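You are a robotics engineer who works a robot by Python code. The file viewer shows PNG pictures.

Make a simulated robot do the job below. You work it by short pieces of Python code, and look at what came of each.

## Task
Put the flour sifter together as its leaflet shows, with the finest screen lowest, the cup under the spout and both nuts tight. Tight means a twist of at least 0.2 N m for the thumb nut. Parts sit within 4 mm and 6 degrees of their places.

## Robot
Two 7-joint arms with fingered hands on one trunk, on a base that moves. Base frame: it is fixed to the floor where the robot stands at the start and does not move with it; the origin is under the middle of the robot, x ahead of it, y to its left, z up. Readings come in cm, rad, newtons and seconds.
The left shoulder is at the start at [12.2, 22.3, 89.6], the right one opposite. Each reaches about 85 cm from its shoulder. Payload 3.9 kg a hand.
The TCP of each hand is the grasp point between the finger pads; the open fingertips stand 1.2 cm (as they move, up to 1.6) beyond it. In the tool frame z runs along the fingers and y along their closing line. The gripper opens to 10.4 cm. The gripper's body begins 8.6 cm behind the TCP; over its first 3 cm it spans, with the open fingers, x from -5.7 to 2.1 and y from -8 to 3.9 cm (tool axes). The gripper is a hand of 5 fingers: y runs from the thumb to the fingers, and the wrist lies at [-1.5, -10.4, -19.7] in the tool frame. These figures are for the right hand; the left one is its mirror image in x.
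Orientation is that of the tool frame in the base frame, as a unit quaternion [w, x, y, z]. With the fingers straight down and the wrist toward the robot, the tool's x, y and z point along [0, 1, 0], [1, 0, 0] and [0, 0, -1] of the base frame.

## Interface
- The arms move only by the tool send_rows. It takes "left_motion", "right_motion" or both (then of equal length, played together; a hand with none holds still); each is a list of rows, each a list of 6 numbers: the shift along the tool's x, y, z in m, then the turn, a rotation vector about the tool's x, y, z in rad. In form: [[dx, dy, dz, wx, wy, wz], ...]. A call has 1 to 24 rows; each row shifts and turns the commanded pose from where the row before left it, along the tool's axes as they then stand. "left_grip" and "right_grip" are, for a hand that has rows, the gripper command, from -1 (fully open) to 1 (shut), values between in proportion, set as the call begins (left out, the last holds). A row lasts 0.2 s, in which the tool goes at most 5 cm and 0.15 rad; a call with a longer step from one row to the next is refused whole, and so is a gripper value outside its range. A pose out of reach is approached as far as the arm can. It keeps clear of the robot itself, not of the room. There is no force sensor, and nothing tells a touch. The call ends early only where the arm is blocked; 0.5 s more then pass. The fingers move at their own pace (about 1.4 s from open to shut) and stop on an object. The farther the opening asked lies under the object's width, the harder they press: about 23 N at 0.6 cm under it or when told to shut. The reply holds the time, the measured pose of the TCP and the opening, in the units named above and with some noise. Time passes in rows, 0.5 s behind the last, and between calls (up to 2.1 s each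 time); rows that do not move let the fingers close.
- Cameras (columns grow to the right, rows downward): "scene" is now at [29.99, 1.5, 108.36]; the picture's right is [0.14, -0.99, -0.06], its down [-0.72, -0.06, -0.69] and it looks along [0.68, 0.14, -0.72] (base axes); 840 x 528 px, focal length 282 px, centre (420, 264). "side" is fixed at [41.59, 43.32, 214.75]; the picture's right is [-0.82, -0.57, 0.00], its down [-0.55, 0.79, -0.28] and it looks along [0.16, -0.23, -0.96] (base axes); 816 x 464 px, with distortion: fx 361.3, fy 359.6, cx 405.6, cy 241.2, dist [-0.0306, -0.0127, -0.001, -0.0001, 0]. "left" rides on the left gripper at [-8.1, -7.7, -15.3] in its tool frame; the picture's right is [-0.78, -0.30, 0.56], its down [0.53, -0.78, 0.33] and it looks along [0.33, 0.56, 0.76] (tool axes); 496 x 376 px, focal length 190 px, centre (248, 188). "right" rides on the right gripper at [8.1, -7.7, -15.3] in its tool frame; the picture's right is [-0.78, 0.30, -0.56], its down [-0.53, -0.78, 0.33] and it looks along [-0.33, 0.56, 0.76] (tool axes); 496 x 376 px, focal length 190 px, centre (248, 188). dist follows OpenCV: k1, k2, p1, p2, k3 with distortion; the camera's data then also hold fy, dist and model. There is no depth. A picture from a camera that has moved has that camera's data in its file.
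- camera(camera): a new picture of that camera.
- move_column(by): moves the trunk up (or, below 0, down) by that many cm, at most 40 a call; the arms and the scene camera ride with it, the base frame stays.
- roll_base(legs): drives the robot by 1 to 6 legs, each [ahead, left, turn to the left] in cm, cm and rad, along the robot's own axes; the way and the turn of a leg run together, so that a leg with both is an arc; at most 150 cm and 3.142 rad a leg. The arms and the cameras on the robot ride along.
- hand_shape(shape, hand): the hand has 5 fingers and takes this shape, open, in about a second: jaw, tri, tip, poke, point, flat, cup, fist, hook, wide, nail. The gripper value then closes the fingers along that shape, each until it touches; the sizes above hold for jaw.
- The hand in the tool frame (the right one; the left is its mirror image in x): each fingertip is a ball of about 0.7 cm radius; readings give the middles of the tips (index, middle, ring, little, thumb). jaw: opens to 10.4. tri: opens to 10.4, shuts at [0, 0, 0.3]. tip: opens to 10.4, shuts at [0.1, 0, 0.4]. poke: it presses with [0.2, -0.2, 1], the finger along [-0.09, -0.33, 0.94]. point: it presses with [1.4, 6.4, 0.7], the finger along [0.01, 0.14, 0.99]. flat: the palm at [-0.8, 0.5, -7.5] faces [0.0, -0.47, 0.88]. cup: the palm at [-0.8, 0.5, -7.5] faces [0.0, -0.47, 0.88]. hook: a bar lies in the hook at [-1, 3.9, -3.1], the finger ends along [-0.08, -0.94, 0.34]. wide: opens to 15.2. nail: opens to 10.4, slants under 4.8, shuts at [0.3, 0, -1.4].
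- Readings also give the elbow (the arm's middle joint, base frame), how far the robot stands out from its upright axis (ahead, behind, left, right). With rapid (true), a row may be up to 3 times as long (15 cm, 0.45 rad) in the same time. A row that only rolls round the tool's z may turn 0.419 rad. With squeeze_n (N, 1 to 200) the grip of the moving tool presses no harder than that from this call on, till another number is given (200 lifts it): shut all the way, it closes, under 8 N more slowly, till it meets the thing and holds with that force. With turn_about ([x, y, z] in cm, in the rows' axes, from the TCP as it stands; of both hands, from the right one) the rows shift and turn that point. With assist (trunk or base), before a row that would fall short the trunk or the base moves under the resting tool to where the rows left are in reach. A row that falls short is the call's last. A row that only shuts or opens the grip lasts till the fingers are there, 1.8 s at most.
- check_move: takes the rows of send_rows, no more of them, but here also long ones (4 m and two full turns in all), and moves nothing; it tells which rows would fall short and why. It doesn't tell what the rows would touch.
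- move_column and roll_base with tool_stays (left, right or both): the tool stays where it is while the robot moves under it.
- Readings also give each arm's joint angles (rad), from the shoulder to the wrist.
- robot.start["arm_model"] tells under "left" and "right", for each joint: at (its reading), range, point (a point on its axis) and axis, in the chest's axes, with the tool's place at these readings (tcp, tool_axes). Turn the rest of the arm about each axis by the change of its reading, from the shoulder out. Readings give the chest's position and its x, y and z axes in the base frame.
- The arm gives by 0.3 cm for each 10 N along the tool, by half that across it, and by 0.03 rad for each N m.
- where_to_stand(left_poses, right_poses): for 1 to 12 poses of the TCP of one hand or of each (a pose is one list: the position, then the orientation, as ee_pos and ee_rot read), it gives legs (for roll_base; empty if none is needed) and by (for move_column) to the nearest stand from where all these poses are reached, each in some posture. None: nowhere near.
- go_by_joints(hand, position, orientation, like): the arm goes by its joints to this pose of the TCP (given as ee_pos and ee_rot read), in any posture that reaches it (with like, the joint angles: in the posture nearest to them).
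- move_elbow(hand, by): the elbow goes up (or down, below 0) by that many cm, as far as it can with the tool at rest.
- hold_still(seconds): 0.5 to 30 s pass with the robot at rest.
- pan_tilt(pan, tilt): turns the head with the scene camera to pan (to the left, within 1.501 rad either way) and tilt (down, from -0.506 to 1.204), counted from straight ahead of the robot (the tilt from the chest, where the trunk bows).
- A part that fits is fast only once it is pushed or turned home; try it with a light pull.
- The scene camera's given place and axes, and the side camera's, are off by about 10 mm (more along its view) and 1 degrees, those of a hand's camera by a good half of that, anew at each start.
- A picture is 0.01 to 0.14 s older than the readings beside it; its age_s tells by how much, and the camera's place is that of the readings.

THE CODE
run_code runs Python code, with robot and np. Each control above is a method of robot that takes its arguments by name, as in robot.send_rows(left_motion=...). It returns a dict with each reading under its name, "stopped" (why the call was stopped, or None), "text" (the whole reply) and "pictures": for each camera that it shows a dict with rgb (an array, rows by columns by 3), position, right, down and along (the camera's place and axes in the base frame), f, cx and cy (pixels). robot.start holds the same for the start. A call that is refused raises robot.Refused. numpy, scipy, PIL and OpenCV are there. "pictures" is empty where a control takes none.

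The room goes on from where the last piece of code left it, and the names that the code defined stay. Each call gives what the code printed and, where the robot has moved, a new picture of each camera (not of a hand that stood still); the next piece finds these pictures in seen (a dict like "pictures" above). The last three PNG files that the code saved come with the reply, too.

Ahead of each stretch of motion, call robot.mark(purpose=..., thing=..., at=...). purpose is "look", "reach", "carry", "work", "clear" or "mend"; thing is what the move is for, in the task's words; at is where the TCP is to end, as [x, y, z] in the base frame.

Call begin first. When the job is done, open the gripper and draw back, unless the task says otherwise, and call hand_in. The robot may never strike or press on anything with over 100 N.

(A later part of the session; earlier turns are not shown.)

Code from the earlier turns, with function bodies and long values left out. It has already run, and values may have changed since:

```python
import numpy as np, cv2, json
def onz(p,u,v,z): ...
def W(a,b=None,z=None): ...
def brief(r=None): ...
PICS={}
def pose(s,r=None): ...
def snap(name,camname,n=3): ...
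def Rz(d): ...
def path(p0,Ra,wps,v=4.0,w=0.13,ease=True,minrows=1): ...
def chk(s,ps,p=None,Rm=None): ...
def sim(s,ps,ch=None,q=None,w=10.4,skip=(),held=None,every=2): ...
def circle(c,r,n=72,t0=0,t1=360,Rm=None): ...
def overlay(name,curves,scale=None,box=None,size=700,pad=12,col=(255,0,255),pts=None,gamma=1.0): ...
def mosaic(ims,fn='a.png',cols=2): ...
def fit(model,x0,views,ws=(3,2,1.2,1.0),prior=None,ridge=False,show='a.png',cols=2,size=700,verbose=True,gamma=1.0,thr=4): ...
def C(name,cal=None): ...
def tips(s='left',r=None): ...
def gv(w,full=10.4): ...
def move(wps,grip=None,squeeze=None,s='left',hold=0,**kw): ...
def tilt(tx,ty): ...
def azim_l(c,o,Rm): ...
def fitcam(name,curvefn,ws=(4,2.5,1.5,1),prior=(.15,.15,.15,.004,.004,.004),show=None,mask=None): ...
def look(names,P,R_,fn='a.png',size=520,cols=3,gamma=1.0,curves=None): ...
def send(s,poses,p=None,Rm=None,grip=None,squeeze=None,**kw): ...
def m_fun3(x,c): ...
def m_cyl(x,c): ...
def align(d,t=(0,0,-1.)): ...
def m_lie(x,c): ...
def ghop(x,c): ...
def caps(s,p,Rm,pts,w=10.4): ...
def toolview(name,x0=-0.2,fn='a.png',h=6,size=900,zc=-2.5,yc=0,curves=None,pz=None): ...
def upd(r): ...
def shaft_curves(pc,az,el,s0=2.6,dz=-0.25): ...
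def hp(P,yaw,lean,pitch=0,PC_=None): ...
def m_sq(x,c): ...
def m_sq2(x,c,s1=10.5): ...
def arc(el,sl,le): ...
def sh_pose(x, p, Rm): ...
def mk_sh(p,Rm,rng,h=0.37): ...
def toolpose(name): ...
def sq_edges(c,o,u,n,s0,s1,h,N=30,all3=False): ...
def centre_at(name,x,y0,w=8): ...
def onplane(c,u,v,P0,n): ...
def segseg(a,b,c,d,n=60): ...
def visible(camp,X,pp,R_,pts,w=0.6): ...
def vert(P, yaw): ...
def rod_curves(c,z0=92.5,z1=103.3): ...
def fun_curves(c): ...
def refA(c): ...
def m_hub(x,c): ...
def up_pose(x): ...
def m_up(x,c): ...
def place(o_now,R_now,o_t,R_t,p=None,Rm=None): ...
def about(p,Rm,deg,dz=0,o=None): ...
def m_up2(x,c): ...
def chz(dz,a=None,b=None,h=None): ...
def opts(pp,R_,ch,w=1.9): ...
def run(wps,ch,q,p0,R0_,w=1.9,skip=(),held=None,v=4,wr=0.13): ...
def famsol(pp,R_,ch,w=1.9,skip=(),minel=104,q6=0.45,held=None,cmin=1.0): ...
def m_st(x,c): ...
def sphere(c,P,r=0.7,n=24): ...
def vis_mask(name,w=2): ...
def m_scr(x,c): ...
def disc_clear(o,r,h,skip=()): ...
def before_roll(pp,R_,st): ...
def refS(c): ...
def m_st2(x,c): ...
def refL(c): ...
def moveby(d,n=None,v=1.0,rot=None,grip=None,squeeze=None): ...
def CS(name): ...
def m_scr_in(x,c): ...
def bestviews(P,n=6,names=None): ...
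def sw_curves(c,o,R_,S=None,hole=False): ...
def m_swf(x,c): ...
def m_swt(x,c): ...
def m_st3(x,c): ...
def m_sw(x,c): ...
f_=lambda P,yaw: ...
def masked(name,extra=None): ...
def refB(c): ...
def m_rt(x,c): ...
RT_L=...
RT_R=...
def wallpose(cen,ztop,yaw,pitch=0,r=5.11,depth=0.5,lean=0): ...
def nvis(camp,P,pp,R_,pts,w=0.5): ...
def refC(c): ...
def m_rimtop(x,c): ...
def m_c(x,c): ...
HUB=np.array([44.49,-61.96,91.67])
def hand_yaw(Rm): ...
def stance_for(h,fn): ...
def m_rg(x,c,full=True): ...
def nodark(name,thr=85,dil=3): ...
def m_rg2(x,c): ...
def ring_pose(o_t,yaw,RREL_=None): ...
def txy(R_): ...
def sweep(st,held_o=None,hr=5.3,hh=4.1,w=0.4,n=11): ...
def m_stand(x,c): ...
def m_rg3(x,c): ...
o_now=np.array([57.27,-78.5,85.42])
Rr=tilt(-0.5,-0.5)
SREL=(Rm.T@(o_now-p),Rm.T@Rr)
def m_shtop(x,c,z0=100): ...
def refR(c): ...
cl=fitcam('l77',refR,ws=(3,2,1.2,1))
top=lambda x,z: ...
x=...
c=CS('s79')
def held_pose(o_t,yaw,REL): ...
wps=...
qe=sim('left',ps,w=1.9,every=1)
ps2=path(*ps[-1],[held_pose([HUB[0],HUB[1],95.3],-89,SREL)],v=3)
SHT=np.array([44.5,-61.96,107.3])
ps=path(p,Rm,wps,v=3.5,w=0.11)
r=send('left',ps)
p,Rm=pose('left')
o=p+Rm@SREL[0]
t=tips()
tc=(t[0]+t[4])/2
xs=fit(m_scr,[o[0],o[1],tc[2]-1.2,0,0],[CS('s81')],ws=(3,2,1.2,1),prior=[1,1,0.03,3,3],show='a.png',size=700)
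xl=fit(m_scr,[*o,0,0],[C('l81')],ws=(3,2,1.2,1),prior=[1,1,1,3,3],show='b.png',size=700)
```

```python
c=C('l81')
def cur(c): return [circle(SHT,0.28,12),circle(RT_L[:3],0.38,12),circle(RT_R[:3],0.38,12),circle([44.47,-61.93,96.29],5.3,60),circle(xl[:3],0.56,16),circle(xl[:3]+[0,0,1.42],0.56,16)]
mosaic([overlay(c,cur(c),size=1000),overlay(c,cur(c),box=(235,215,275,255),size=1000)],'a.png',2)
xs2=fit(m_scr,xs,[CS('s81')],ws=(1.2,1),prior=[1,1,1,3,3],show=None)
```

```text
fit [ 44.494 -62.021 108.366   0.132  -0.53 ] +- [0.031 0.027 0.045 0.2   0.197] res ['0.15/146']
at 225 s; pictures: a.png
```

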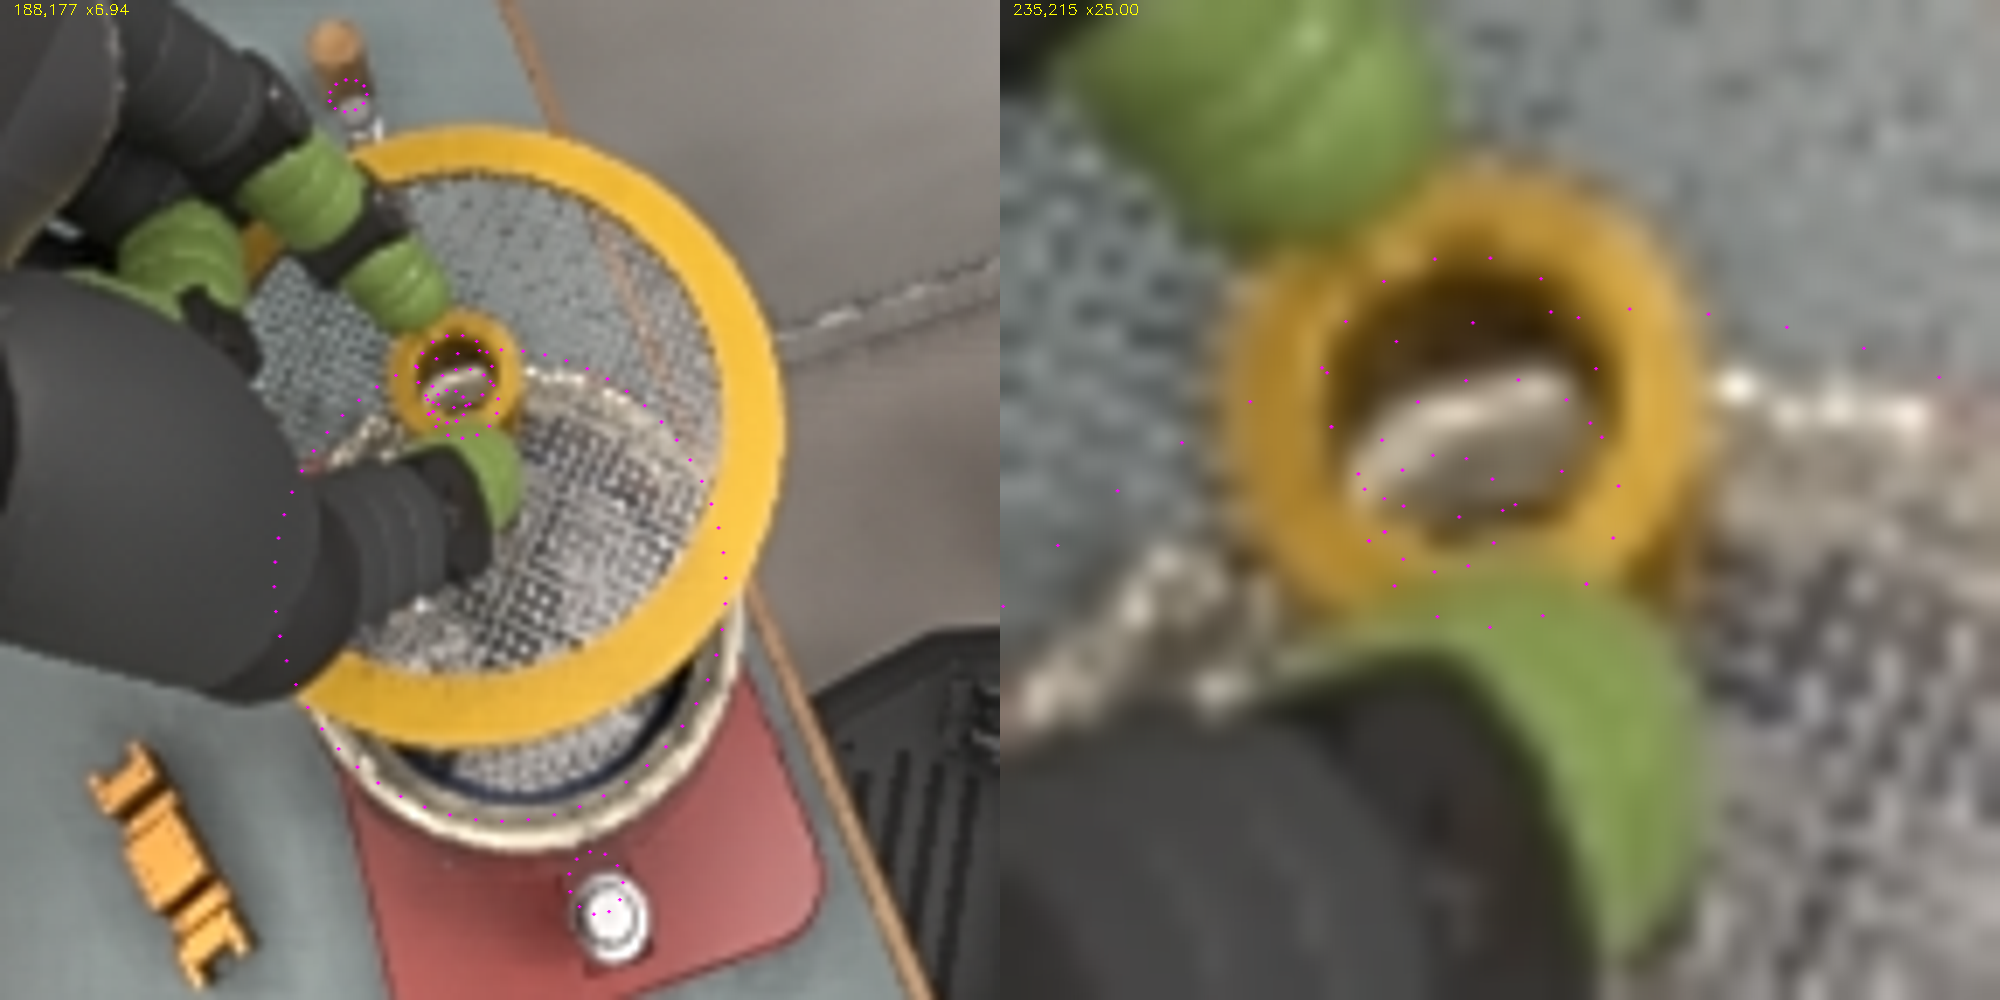

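```python
p,Rm=pose('left')
ps=[(p+[0.03,0.01,-0.6],Rm),(p+[0.03,0.01,-1.2],Rm),(p+[0.03,0.01,-1.7],Rm)]
r=send('left',ps); print(r['stopped']); brief()
snap('s82','scene',5); snap('l82','left',4); masked('l82')
p,Rm=pose('left'); t=tips(); tc=(t[0]+t[4])/2; print(tc)
xs=fit(m_scr,[44.5,-61.96,tc[2]-1.27,0,0],[CS('s82')],ws=(3,2,1.2,1),prior=[1,1,0.1,3,3],show=None)
c=C('l82'); mosaic([overlay(CS('s82'),m_scr(xs,CS('s82')),size=700),overlay(c,[np.array([[0,0,0.],[0,0,0]])],box=(235,212,275,252),size=700)],'a.png',2)
```

```text
None
t 226.4 robot a,b [ 17.776 -39.401] h -0.332 trunk [-26.9, 12.2] out [44.6, 38.5, 48.3, 40.7] head [-0.002, 0.749]
  left T [ 44.964 -62.225 108.27 ] w 1.29 tip q [1.761, 0.691, -1.408, 1.993, -1.248, 0.976, -2.562] elbowT [ 65.755 -23.813 118.92 ]
  right T [ -3.5   -60.159  34.5  ] w 10.37 jaw q [-0.239, 0.377, -0.632, 0.763, 0.428, -0.485, 0.574] elbowT [ -6.821 -62.732  85.05 ]
[ 44.712 -61.972 107.9  ]
fit [ 44.448 -62.097 106.635   1.712  -0.359] +- [0.029 0.026 0.044 0.203 0.197] res ['0.18/150']
at 226 s; pictures: scene, left, side, a.png
```

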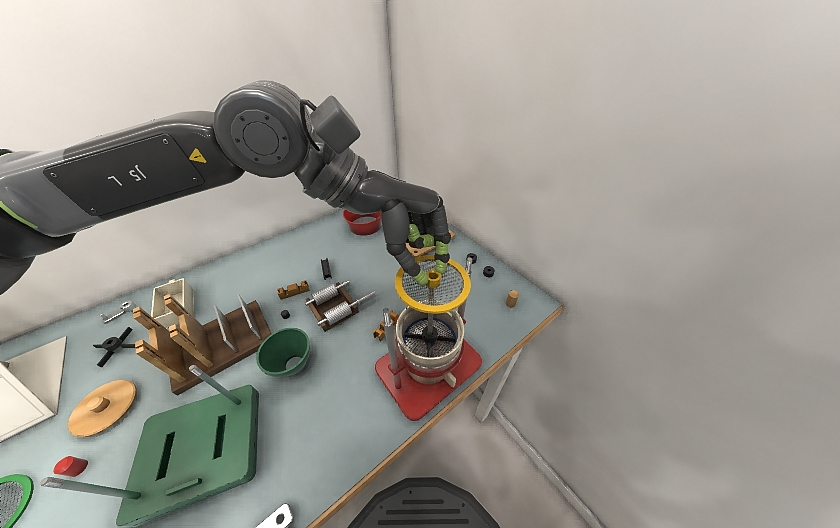

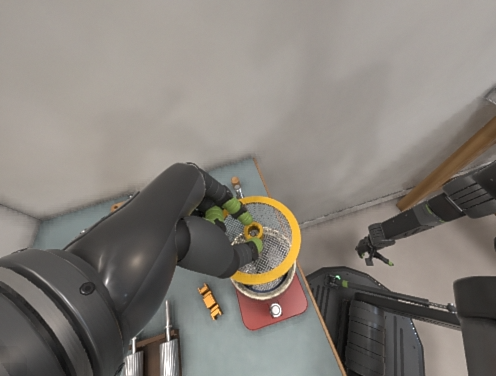

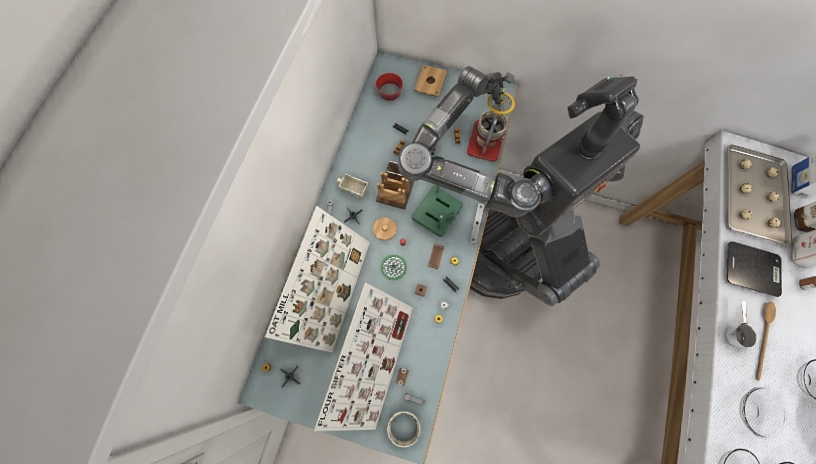

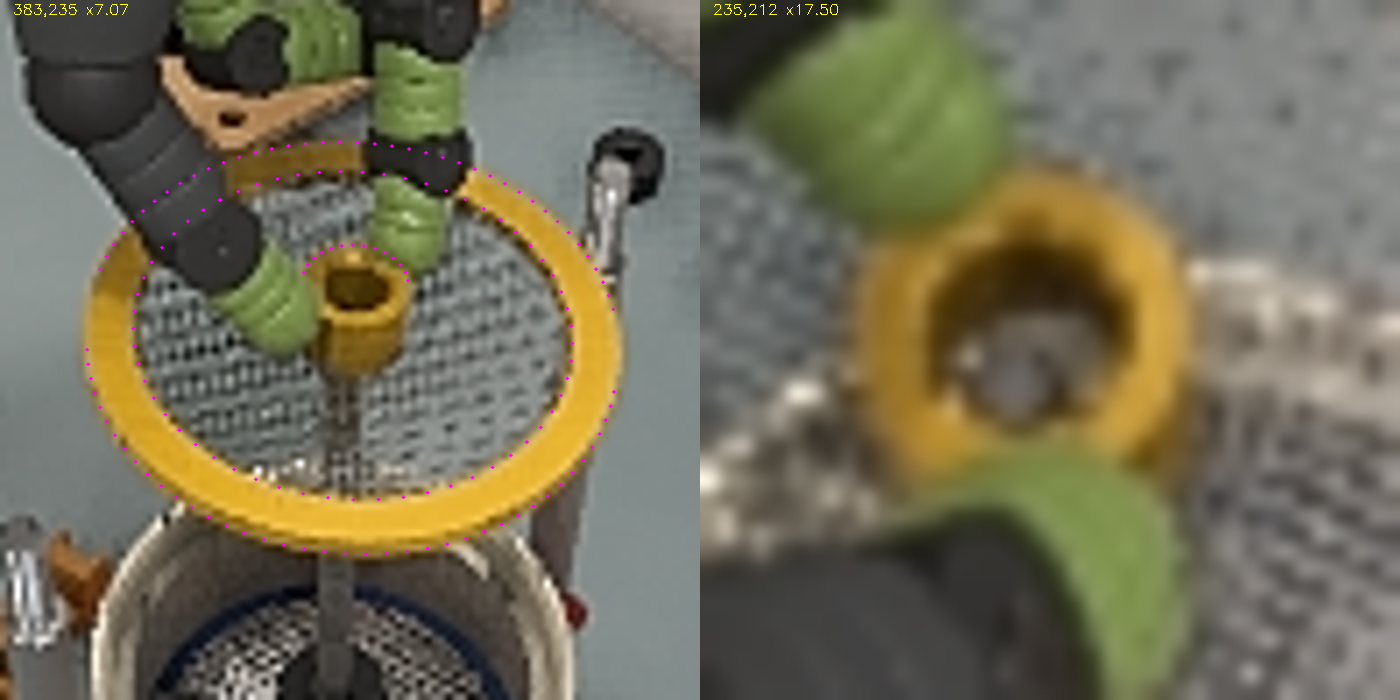

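```python
p,Rm=pose('left')
ps=[(p+[0.07,0.1,-0.3],Rm),(p+[0.07,0.1,-0.8],Rm),(p+[0.07,0.1,-1.4],Rm),(p+[0.07,0.1,-2.1],Rm)]
r=send('left',ps); print(r['stopped']); brief()
snap('s83','scene',5); snap('l83','left',4); masked('l83')
p,Rm=pose('left'); t=tips(); tc=(t[0]+t[4])/2; print(tc)
xs=fit(m_scr,[44.5,-61.96,tc[2]-1.27,0,0],[CS('s83')],ws=(3,2,1.2,1),prior=[1,1,0.1,3,3],show=None)
c=C('l83'); mosaic([overlay(CS('s83'),m_scr(xs,CS('s83')),size=700),overlay(c,[np.array([[0,0,0.],[0,0,0]])],box=(235,212,275,252),size=700)],'a.png',2)
```

```text
None
t 227.5 robot a,b [ 17.776 -39.401] h -0.332 trunk [-26.9, 12.2] out [44.7, 38.5, 48.5, 40.6] head [-0.002, 0.749]
  left T [ 44.983 -62.168 106.24 ] w 1.29 tip q [1.721, 0.698, -1.428, 2.007, -1.288, 0.946, -2.571] elbowT [ 65.872 -23.62  117.97 ]
  right T [ -3.49 -60.13  34.5 ] w 10.37 jaw q [-0.239, 0.375, -0.632, 0.761, 0.429, -0.483, 0.572] elbowT [ -6.821 -62.732  85.05 ]
[ 44.732 -61.914 105.87 ]
fit [ 44.555 -62.079 104.592   2.025  -0.323] +- [0.029 0.026 0.047 0.23  0.217] res ['0.18/143']
at 227 s; pictures: scene, left, side, a.png
```

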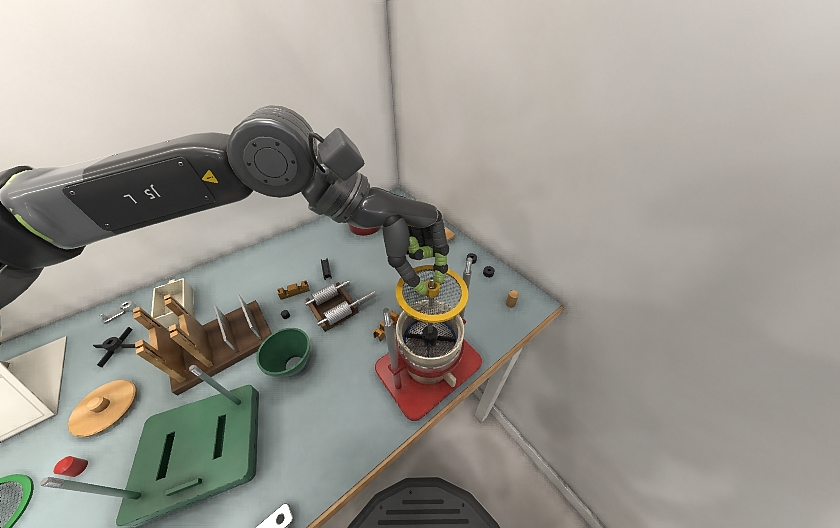

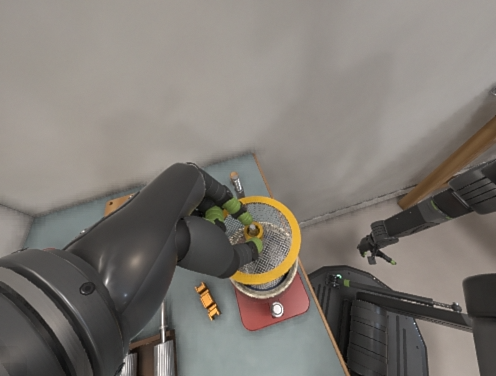

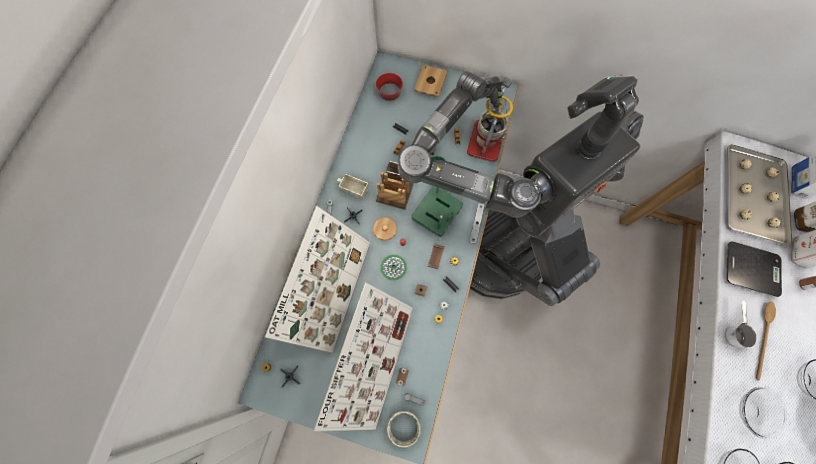

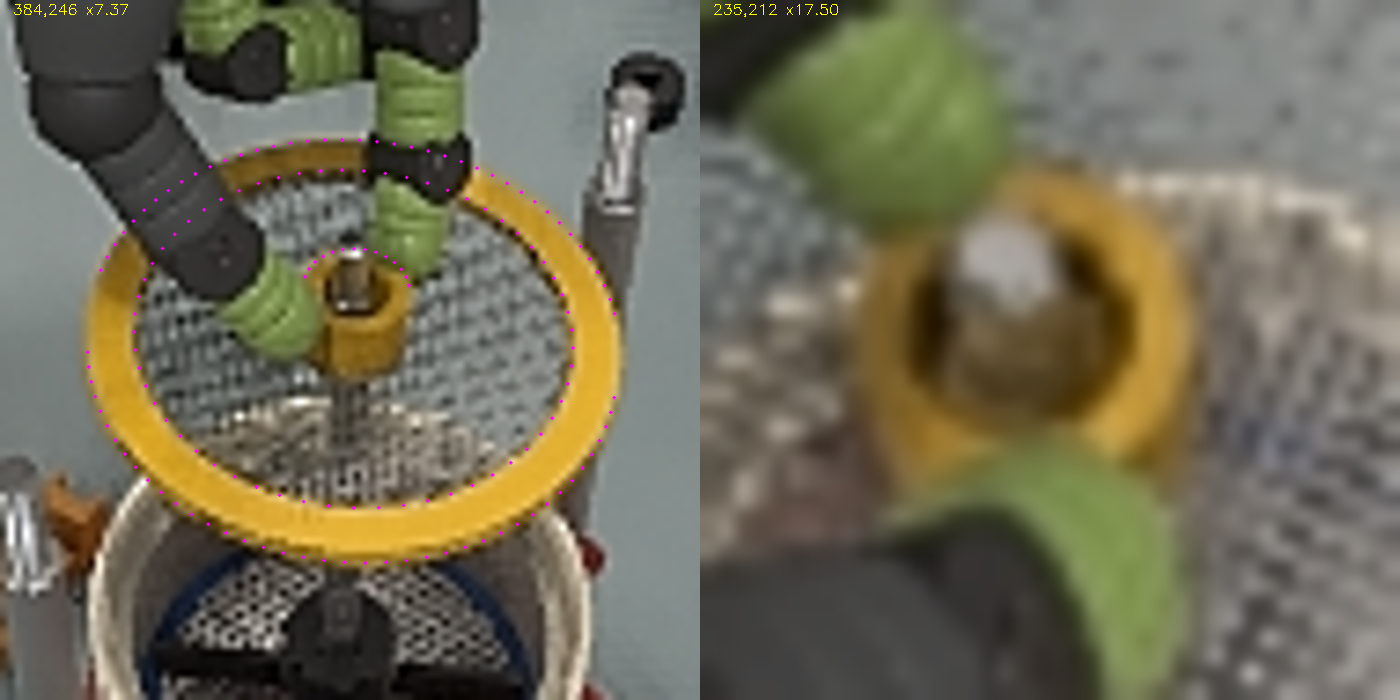

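```python
xr=fit(m_rg3,[44.4,-61.85,96.27,0,0],[CS('s78')],ws=(1.5,1),prior=[1,1,0.03,.3,.3],show=None)
p,Rm=pose('left')
tgt=place([44.55,-62.06,104.6],tilt(1.6,-0.3),[44.42,-61.88,96.9],np.eye(3),p,Rm)
r=move([tgt],v=1.5,w=0.02); print(r['stopped']); brief()
snap('s84','scene',5); snap('l84','left',4); masked('l84')
p,Rm=pose('left'); t=tips(); tc=(t[0]+t[4])/2; print(tc)
xs=fit(m_scr,[44.45,-61.9,tc[2]-1.27,0,0],[CS('s84')],ws=(2,1.2,1),prior=[1,1,0.05,3,3],show=None)
c=C('l84'); mosaic([overlay(CS('s84'),m_scr(xs,CS('s84')),size=800),overlay(c,[np.array([[0,0,0.],[0,0,0]])],box=(190,175,320,305),size=800)],'a.png',2)
```

```text
fit [ 44.35  -61.811  96.291  -0.27   -0.536] +- [0.013 0.012 0.026 0.197 0.189] res ['0.10/138']
None
t 229.1 robot a,b [ 17.776 -39.401] h -0.332 trunk [-26.9, 12.2] out [44.5, 38.5, 49.1, 40.7] head [-0.002, 0.749]
  left T [ 44.967 -61.836  98.45 ] w 1.29 tip q [1.588, 0.737, -1.539, 2.058, -1.44, 0.787, -2.609] elbowT [ 65.751 -22.621 114.09 ]
  right T [ -3.61  -60.269  34.45 ] w 10.37 jaw q [-0.241, 0.377, -0.632, 0.764, 0.428, -0.485, 0.574] elbowT [ -6.821 -62.732  85.05 ]
[ 44.714 -61.59   98.076]
fit [ 44.494 -61.796  96.811   1.73    1.283] +- [0.022 0.019 0.043 0.287 0.283] res ['0.25/141']
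at 229 s; pictures: scene, left, side, a.png
```

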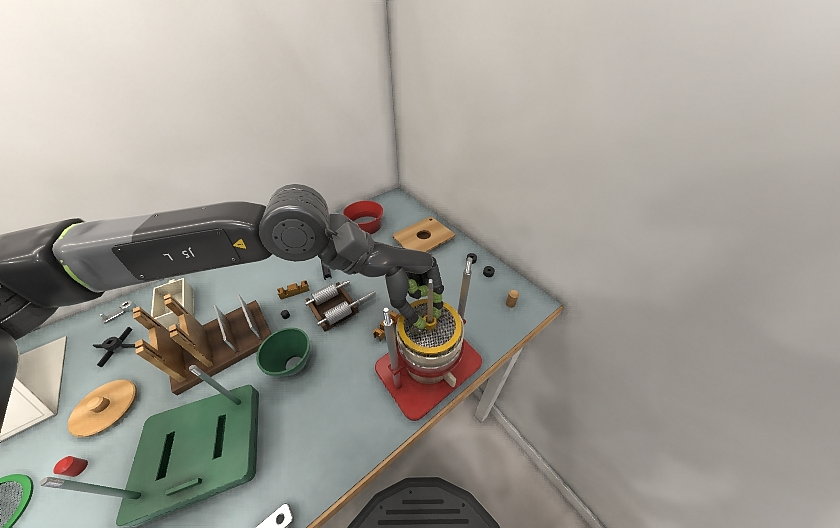

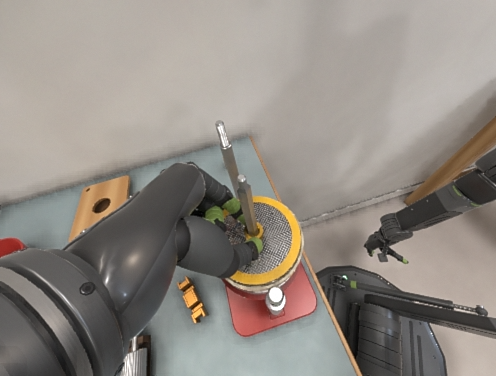

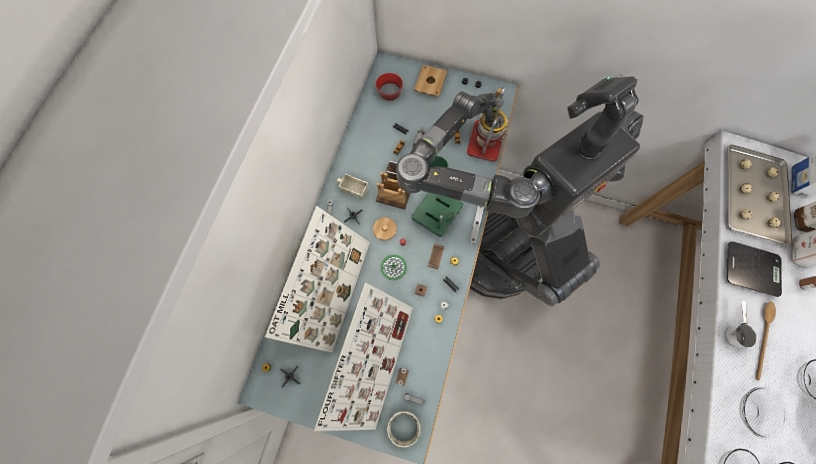

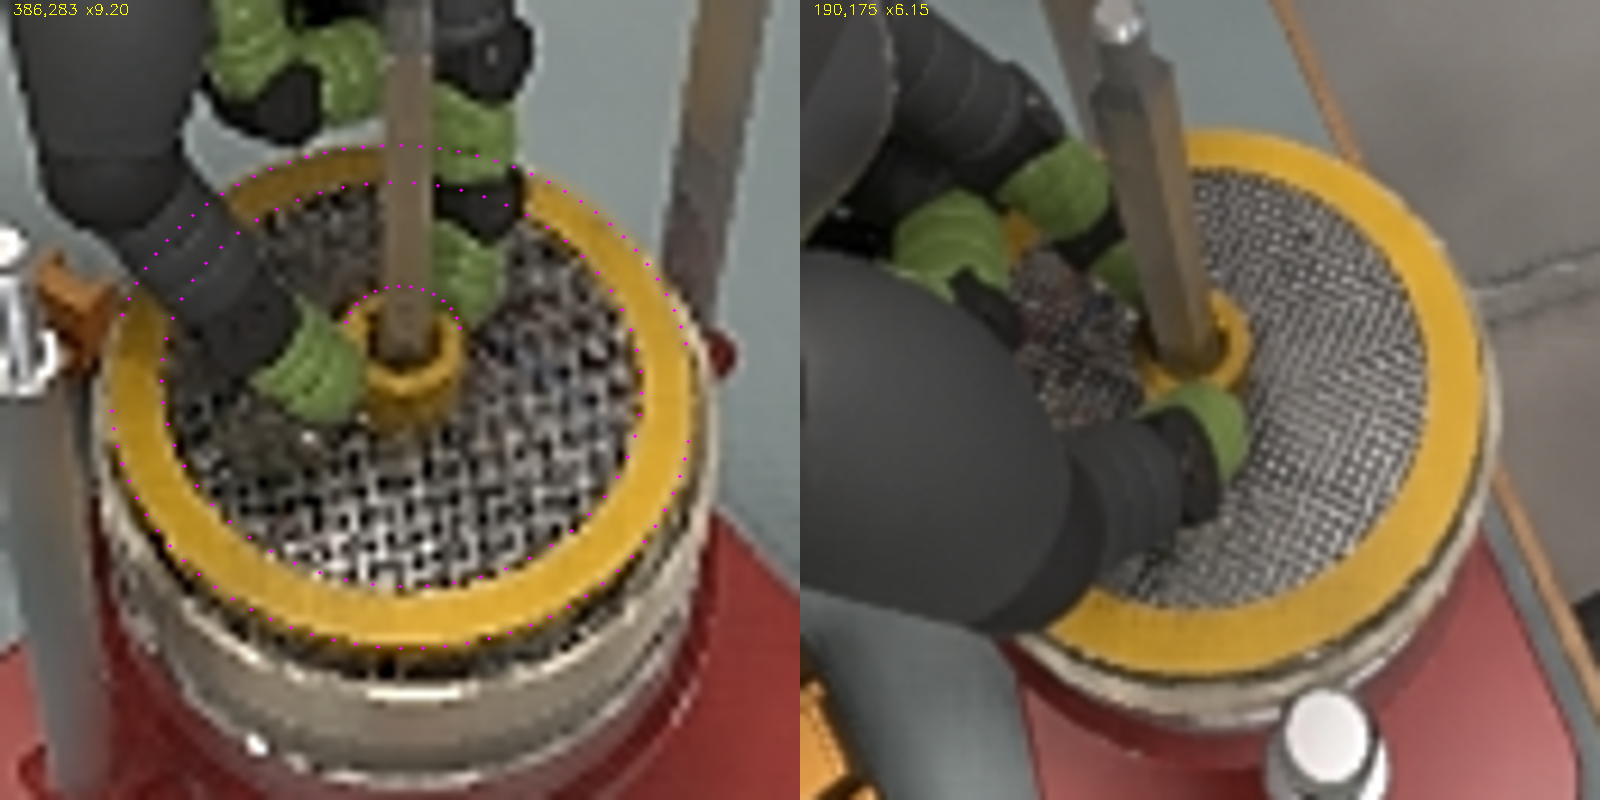

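```python
p,Rm=pose('left')
ps=[(p+[-0.11,-0.05,-0.35],Rm),(p+[-0.11,-0.05,-0.8],Rm),(p+[-0.11,-0.05,-1.25],Rm),(p+[-0.11,-0.05,-1.62],Rm)]
r=send('left',ps); print(r['stopped']); brief()
snap('s85','scene',5); snap('l85','left',4); masked('l85')
p,Rm=pose('left'); t=tips(); tc=(t[0]+t[4])/2; print(tc)
xs=fit(m_scr_in,[44.4,-61.85,95.2,0,0],[CS('s85')],ws=(2,1.2,1),prior=[1,1,0.3,3,3],show=None)
c=C('l85'); mosaic([overlay(CS('s85'),m_scr_in(xs,CS('s85')),size=800,pad=18),overlay(c,[np.array([[0,0,0.],[0,0,0]])],box=(190,175,320,305),size=800)],'a.png',2)
```

```text
None
t 230.4 robot a,b [ 17.786 -39.404] h -0.332 trunk [-26.9, 12.2] out [44.4, 38.5, 49.0, 40.6] head [-0.002, 0.749]
  left T [ 44.79  -61.862  96.99 ] w 1.5 tip q [1.562, 0.733, -1.553, 2.058, -1.475, 0.768, -2.608] elbowT [ 65.536 -22.571 113.42 ]
  right T [ -3.588 -60.266  34.45 ] w 10.37 jaw q [-0.239, 0.377, -0.632, 0.764, 0.428, -0.485, 0.574] elbowT [ -6.821 -62.732  85.05 ]
[ 44.565 -61.683  96.83 ]
fit [ 44.332 -62.018  95.316   0.155   5.608] +- [0.053 0.046 0.101 0.583 0.779] res ['0.18/72']
at 230 s; pictures: scene, left, side, a.png
```

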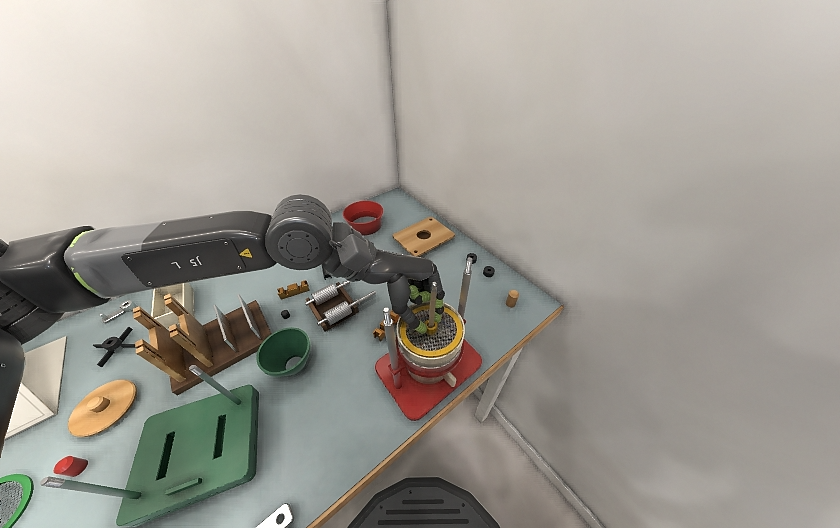

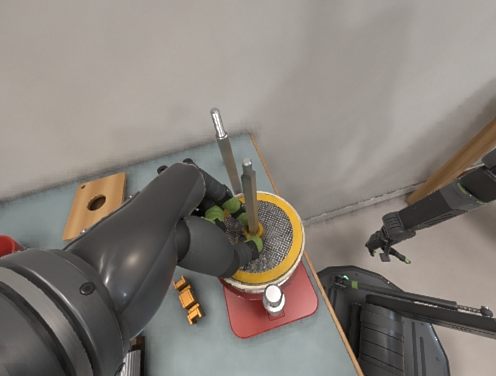

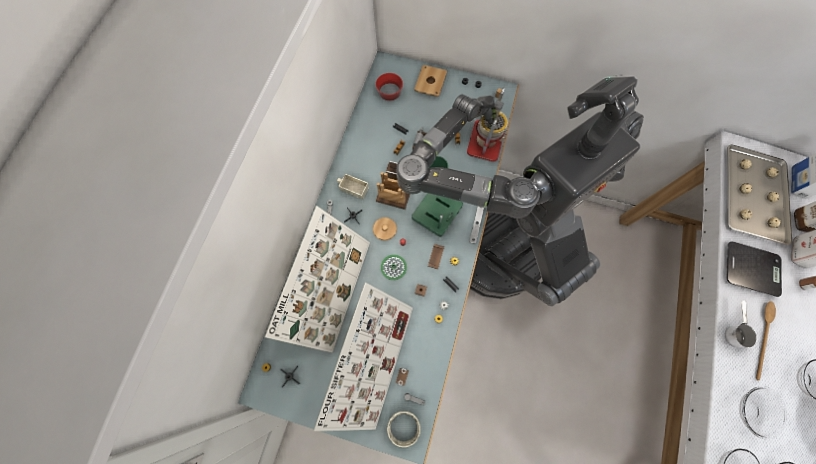

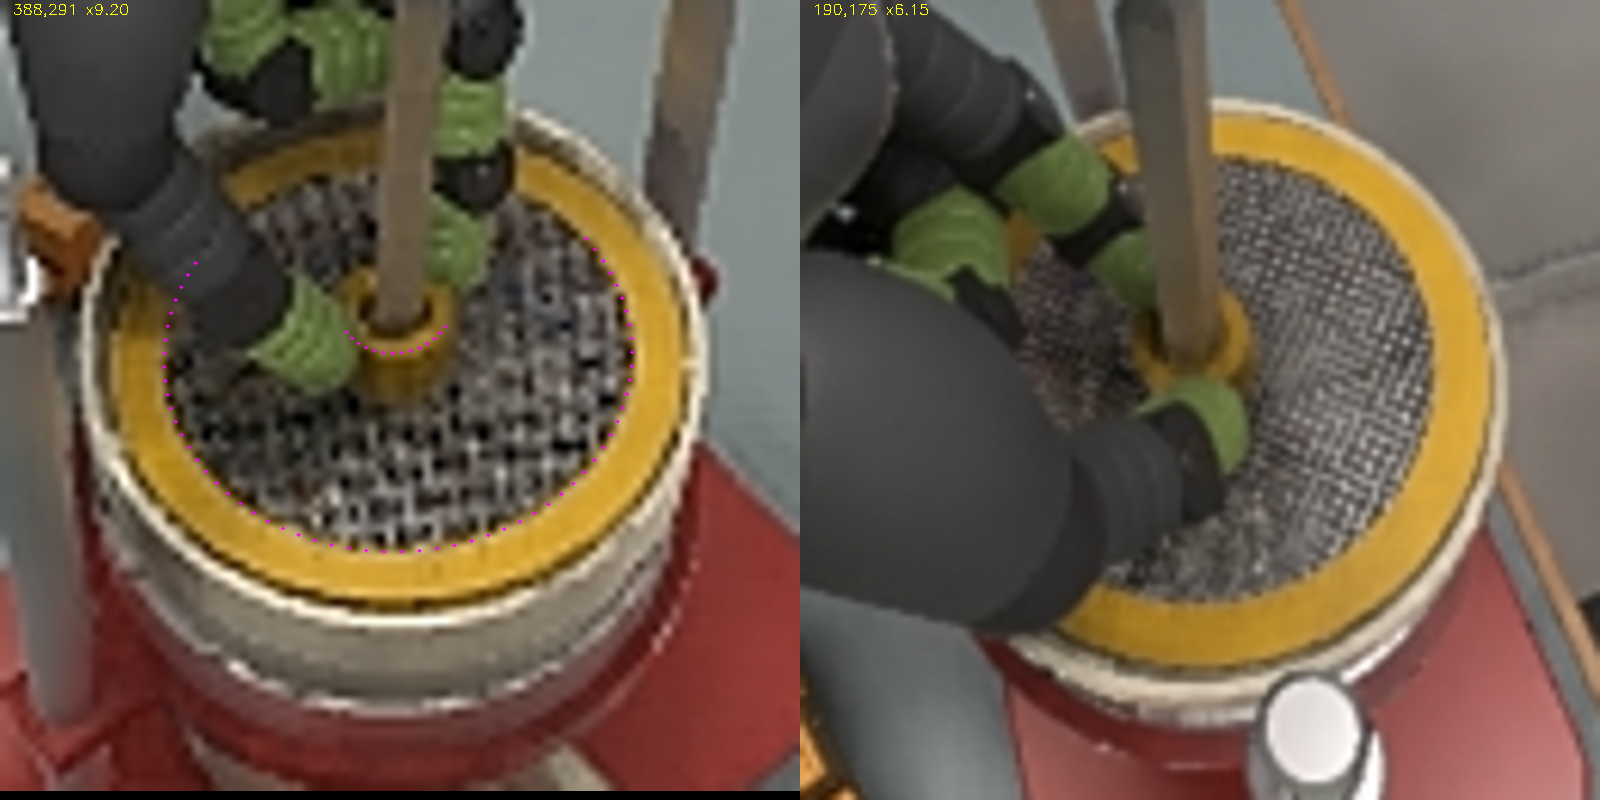

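```python
nodark('s85',60,2); c=CS('s85')
def m_rg4(x,c):
    o=x[:3]; R_=tilt(x[3],x[4]); az=azim_l(c,o,R_); z=R_[:,2]
    return [circle(o,5.3,70,az+75,az+285,R_),circle(o-1.5*z,5.3,40,az-65,az+65,R_)]
xr2=fit(m_rg4,xr,[c],ws=(1.5,1),prior=[1,1,0.1,1,1],show=None)
xr1=fit(m_rg4,xr,[CS('s78')],ws=(1.5,1),prior=[1,1,0.1,1,1],show=None)
PICS['s85'].pop('mask'); c=CS('s85')
def m_scr4(x,c):
    o=x[:3]; R_=tilt(x[3],x[4]); az=azim_l(c,o,R_); z=R_[:,2]
    return [circle(o+0.36*z,4.0,60,az-100,az+150,R_),circle(o+1.42*z,0.95,14,az-60,az+90,R_),circle(o+0.36*z,4.85,60,az-100,az+150,R_)]
xs=fit(m_scr4,xs,[c],ws=(1.5,1),prior=[1,1,0.3,3,3],show=None)
xl=fit(m_scr,[44.4,-61.6,95.4,0,3],[C('l85')],ws=(3,2,1.2,1),prior=[1,1,1,5,5],show=None)
xl0=fit(m_scr,[44.4,-61.6,96.8,0,0],[C('l84')],ws=(3,2,1.2,1),prior=[1,1,1,5,5],show=None)
mosaic([overlay(c,m_rg4(xr2,c)+m_scr4(xs,c),size=1000,pad=8)],'a.png',1)
x=fit(lambda x,c:m_shtop(x,c,98),[44.49,-61.96,0,0,-40],[CS('s85'),C('l85')],ws=(3,2,1.2,1),prior=[.1,.1,2,2,3],show='b.png',size=600); print(top(x,107.3))
```

```text
fit [ 44.319 -61.874  96.246  -0.018   0.169] +- [0.026 0.025 0.065 0.467 0.574] res ['0.12/72']
fit [ 44.357 -61.807  96.294  -0.447  -0.529] +- [0.022 0.02  0.052 0.354 0.341] res ['0.08/108']
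fit [ 44.233 -61.937  95.497   0.695   6.181] +- [0.039 0.035 0.082 0.287 0.506] res ['0.14/131']
fit [ 44.343 -61.265  96.723   5.427   2.888] +- [0.014 0.017 0.069 0.489 0.707] res ['0.21/73']
fit [ 44.551 -61.392  97.107   2.156   0.465] +- [0.014 0.016 0.069 0.479 0.739] res ['0.18/81']
fit [ 44.752 -61.968   1.725  -1.259 -38.853] +- [0.033 0.044 0.209 0.142 0.716] res ['0.29/116', '0.28/34']
[ 44.409 -62.438 107.289]
at 230 s; pictures: a.png, b.png
```

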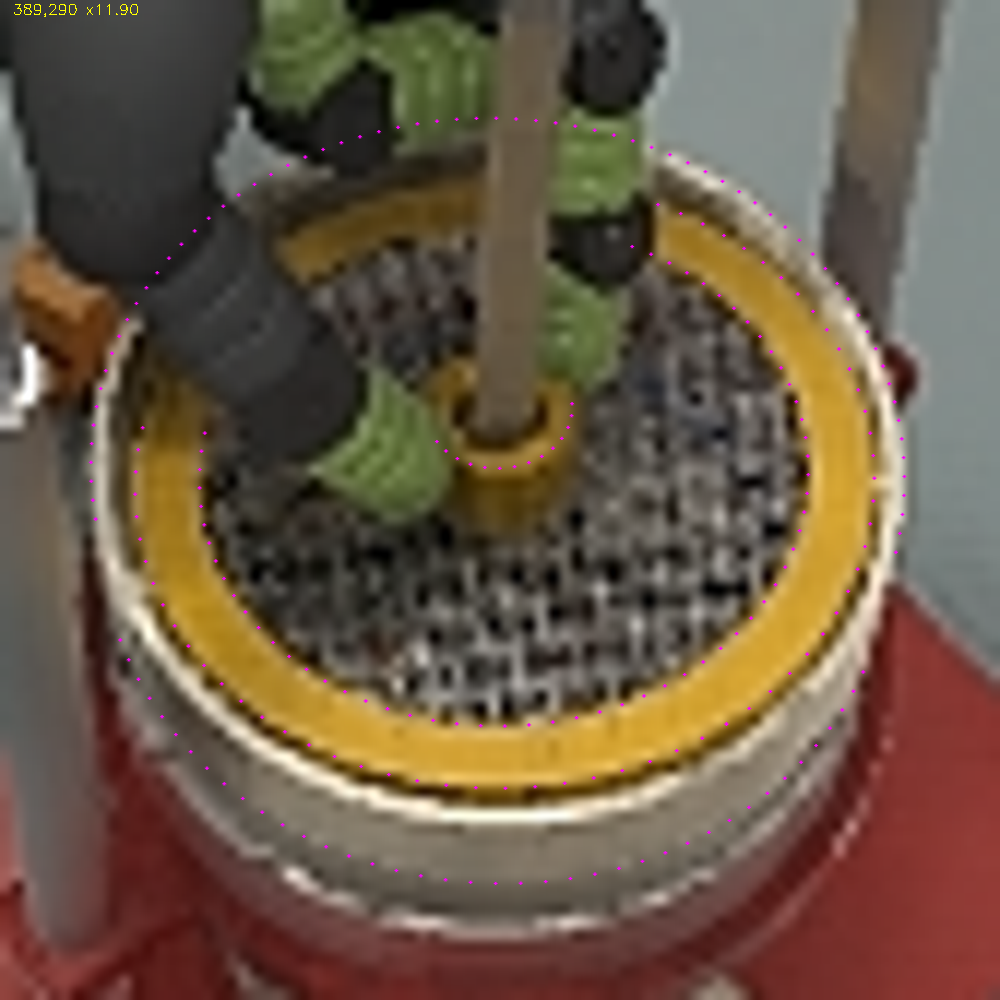

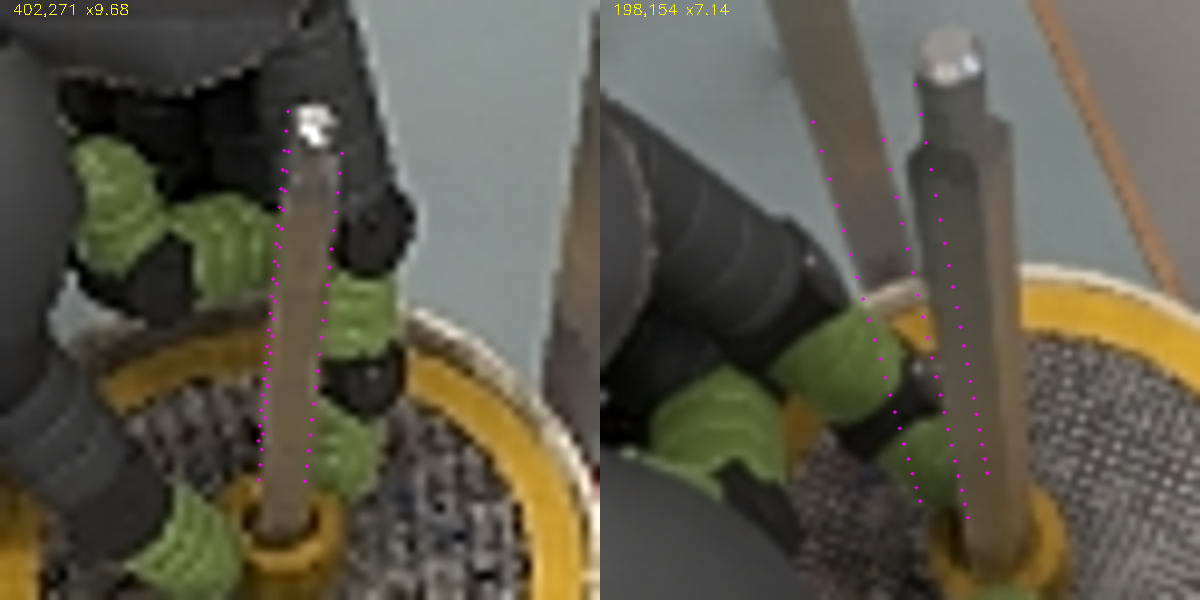

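```python
p,Rm=pose('left')
ps=[(p+[0.12,0.04,0.0],Rm),(p+[0.2,0.06,-0.1],Rm),(p+[0.2,0.06,-0.3],Rm)]
r=send('left',ps); print(r['stopped']); brief()
snap('s86','scene',5); snap('l86','left',4); masked('l86')
p,Rm=pose('left'); t=tips(); tc=(t[0]+t[4])/2; print(tc)
c=CS('s86'); xs=fit(m_scr4,[44.4,-61.88,95.3,0,2],[c],ws=(2,1.2,1),prior=[1,1,0.3,4,4],show=None)
mosaic([overlay(c,m_scr4(xs,c),size=800,pad=12),overlay(C('l86'),[np.array([[0,0,0.],[0,0,0]])],box=(190,175,320,305),size=800)],'a.png',2)
```

```text
None
t 231.5 robot a,b [ 17.786 -39.404] h -0.332 trunk [-26.9, 12.2] out [44.7, 38.5, 49.2, 40.6] head [-0.002, 0.749]
  left T [ 45.112 -61.937  96.7  ] w 1.32 tip q [1.553, 0.737, -1.557, 2.054, -1.48, 0.763, -2.616] elbowT [ 65.821 -22.349 112.98 ]
  right T [ -3.547 -60.364  34.56 ] w 10.37 jaw q [-0.241, 0.377, -0.63, 0.764, 0.428, -0.485, 0.574] elbowT [ -6.821 -62.732  85.05 ]
[ 44.906 -61.723  96.604]
fit [ 44.155 -61.763  95.571   1.371  -2.128] +- [0.042 0.043 0.104 0.401 0.609] res ['0.26/133']
at 231 s; pictures: scene, left, side, a.png
```

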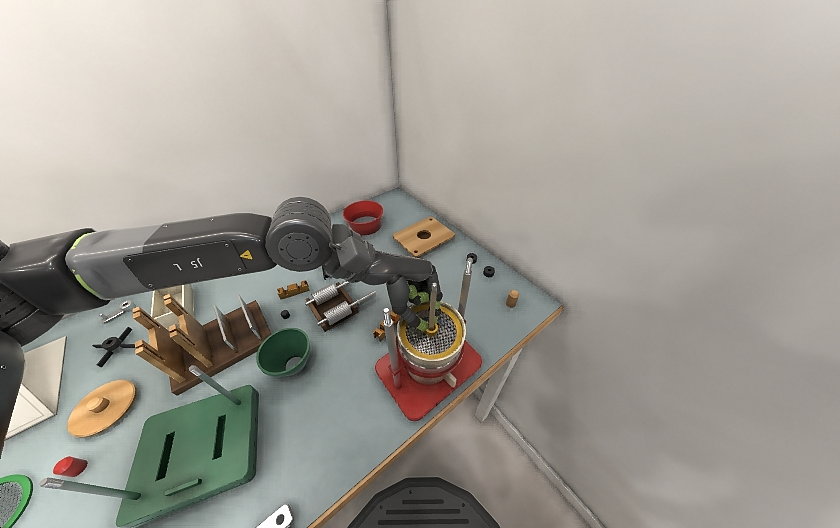

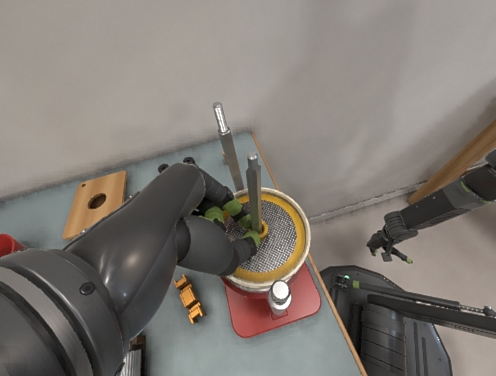

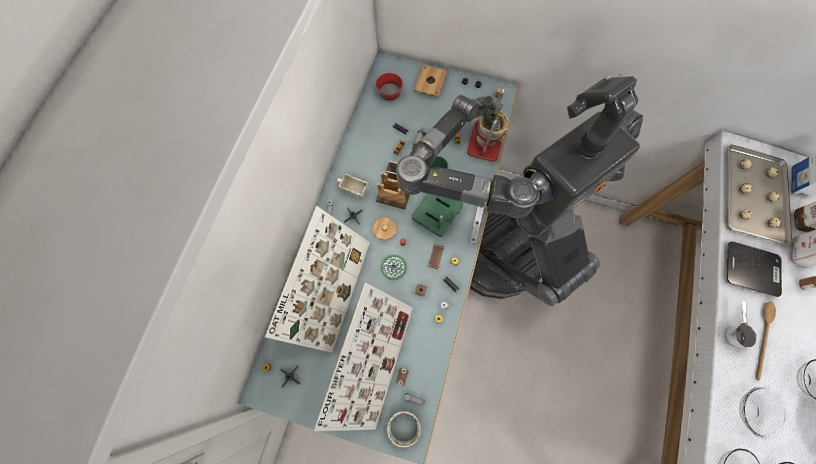

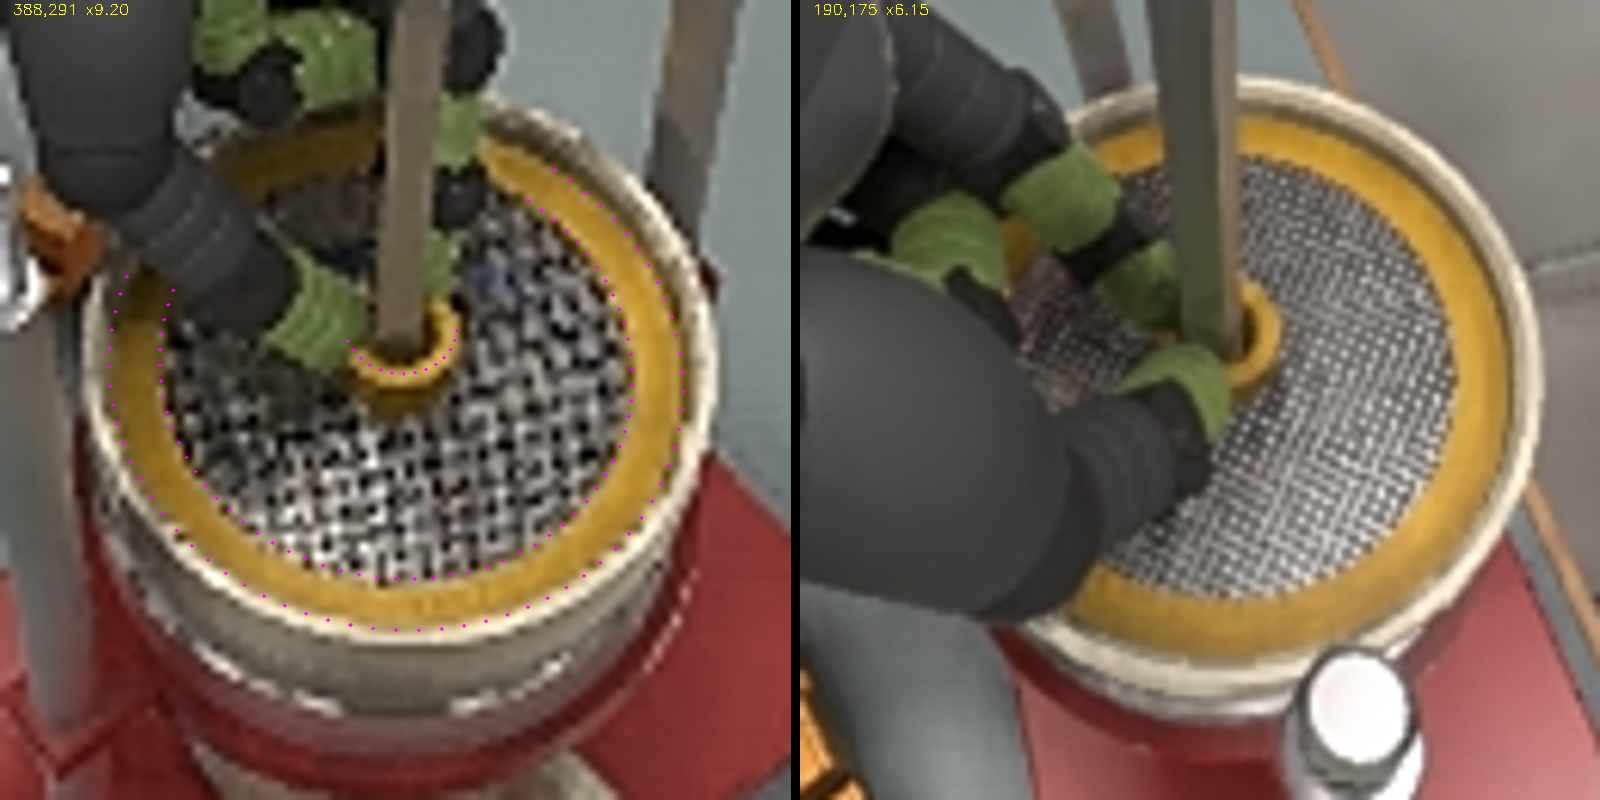

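```python
robot.mark(purpose='clear',thing='yellow screen',at=W(47,-62,110).tolist())
p,Rm=pose('left')
r=send('left',[(p+[0.05,0,0.1],Rm),(p+[0.1,0,0.3],Rm)],grip=gv(3.4)); print(r['stopped']); brief()
snap('s87','scene',5); snap('l87','left',4); masked('l87')
t=tips(); print(t.round(2))
c=CS('s87'); xs=fit(m_scr_in,[44.4,-61.88,95.25,0,0],[c],ws=(2,1.2,1),prior=[1,1,0.3,4,4],show=None)
nodark('s87',60,2); xr2=fit(m_rg4,xr,[CS('s87')],ws=(2,1.5,1),prior=[1,1,0.3,3,3],show=None); PICS['s87'].pop('mask')
mosaic([overlay(c,m_scr_in(xs,c)+m_rg4(xr2,c),size=800,pad=12),overlay(C('l87'),[np.array([[0,0,0.],[0,0,0]])],box=(190,175,320,305),size=800)],'a.png',2)
```

```text
None
t 233.1 robot a,b [ 17.776 -39.401] h -0.332 trunk [-26.9, 12.2] out [44.6, 38.5, 49.1, 40.7] head [-0.002, 0.749]
  left T [ 45.131 -61.912  96.87 ] w 3.43 tip q [1.553, 0.735, -1.552, 2.053, -1.468, 0.768, -2.628] elbowT [ 65.751 -22.589 113.69 ]
  right T [ -3.585 -60.352  34.54 ] w 10.37 jaw q [-0.241, 0.377, -0.632, 0.764, 0.428, -0.485, 0.574] elbowT [ -6.821 -62.732  85.05 ]
[[ 44.97 -64.45  96.63]
 [ 48.28 -61.43 100.63]
 [ 50.05 -61.08 100.55]
 [ 51.26 -60.93 100.44]
 [ 44.99 -59.48  96.53]]
fit [ 44.199 -61.669  95.748   3.618   0.528] +- [0.063 0.062 0.118 0.739 0.917] res ['0.24/66']
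fit [ 44.25  -61.815  96.337   1.008   0.702] +- [0.038 0.038 0.097 0.732 0.581] res ['0.18/67']
at 233 s; pictures: scene, left, side, a.png
```

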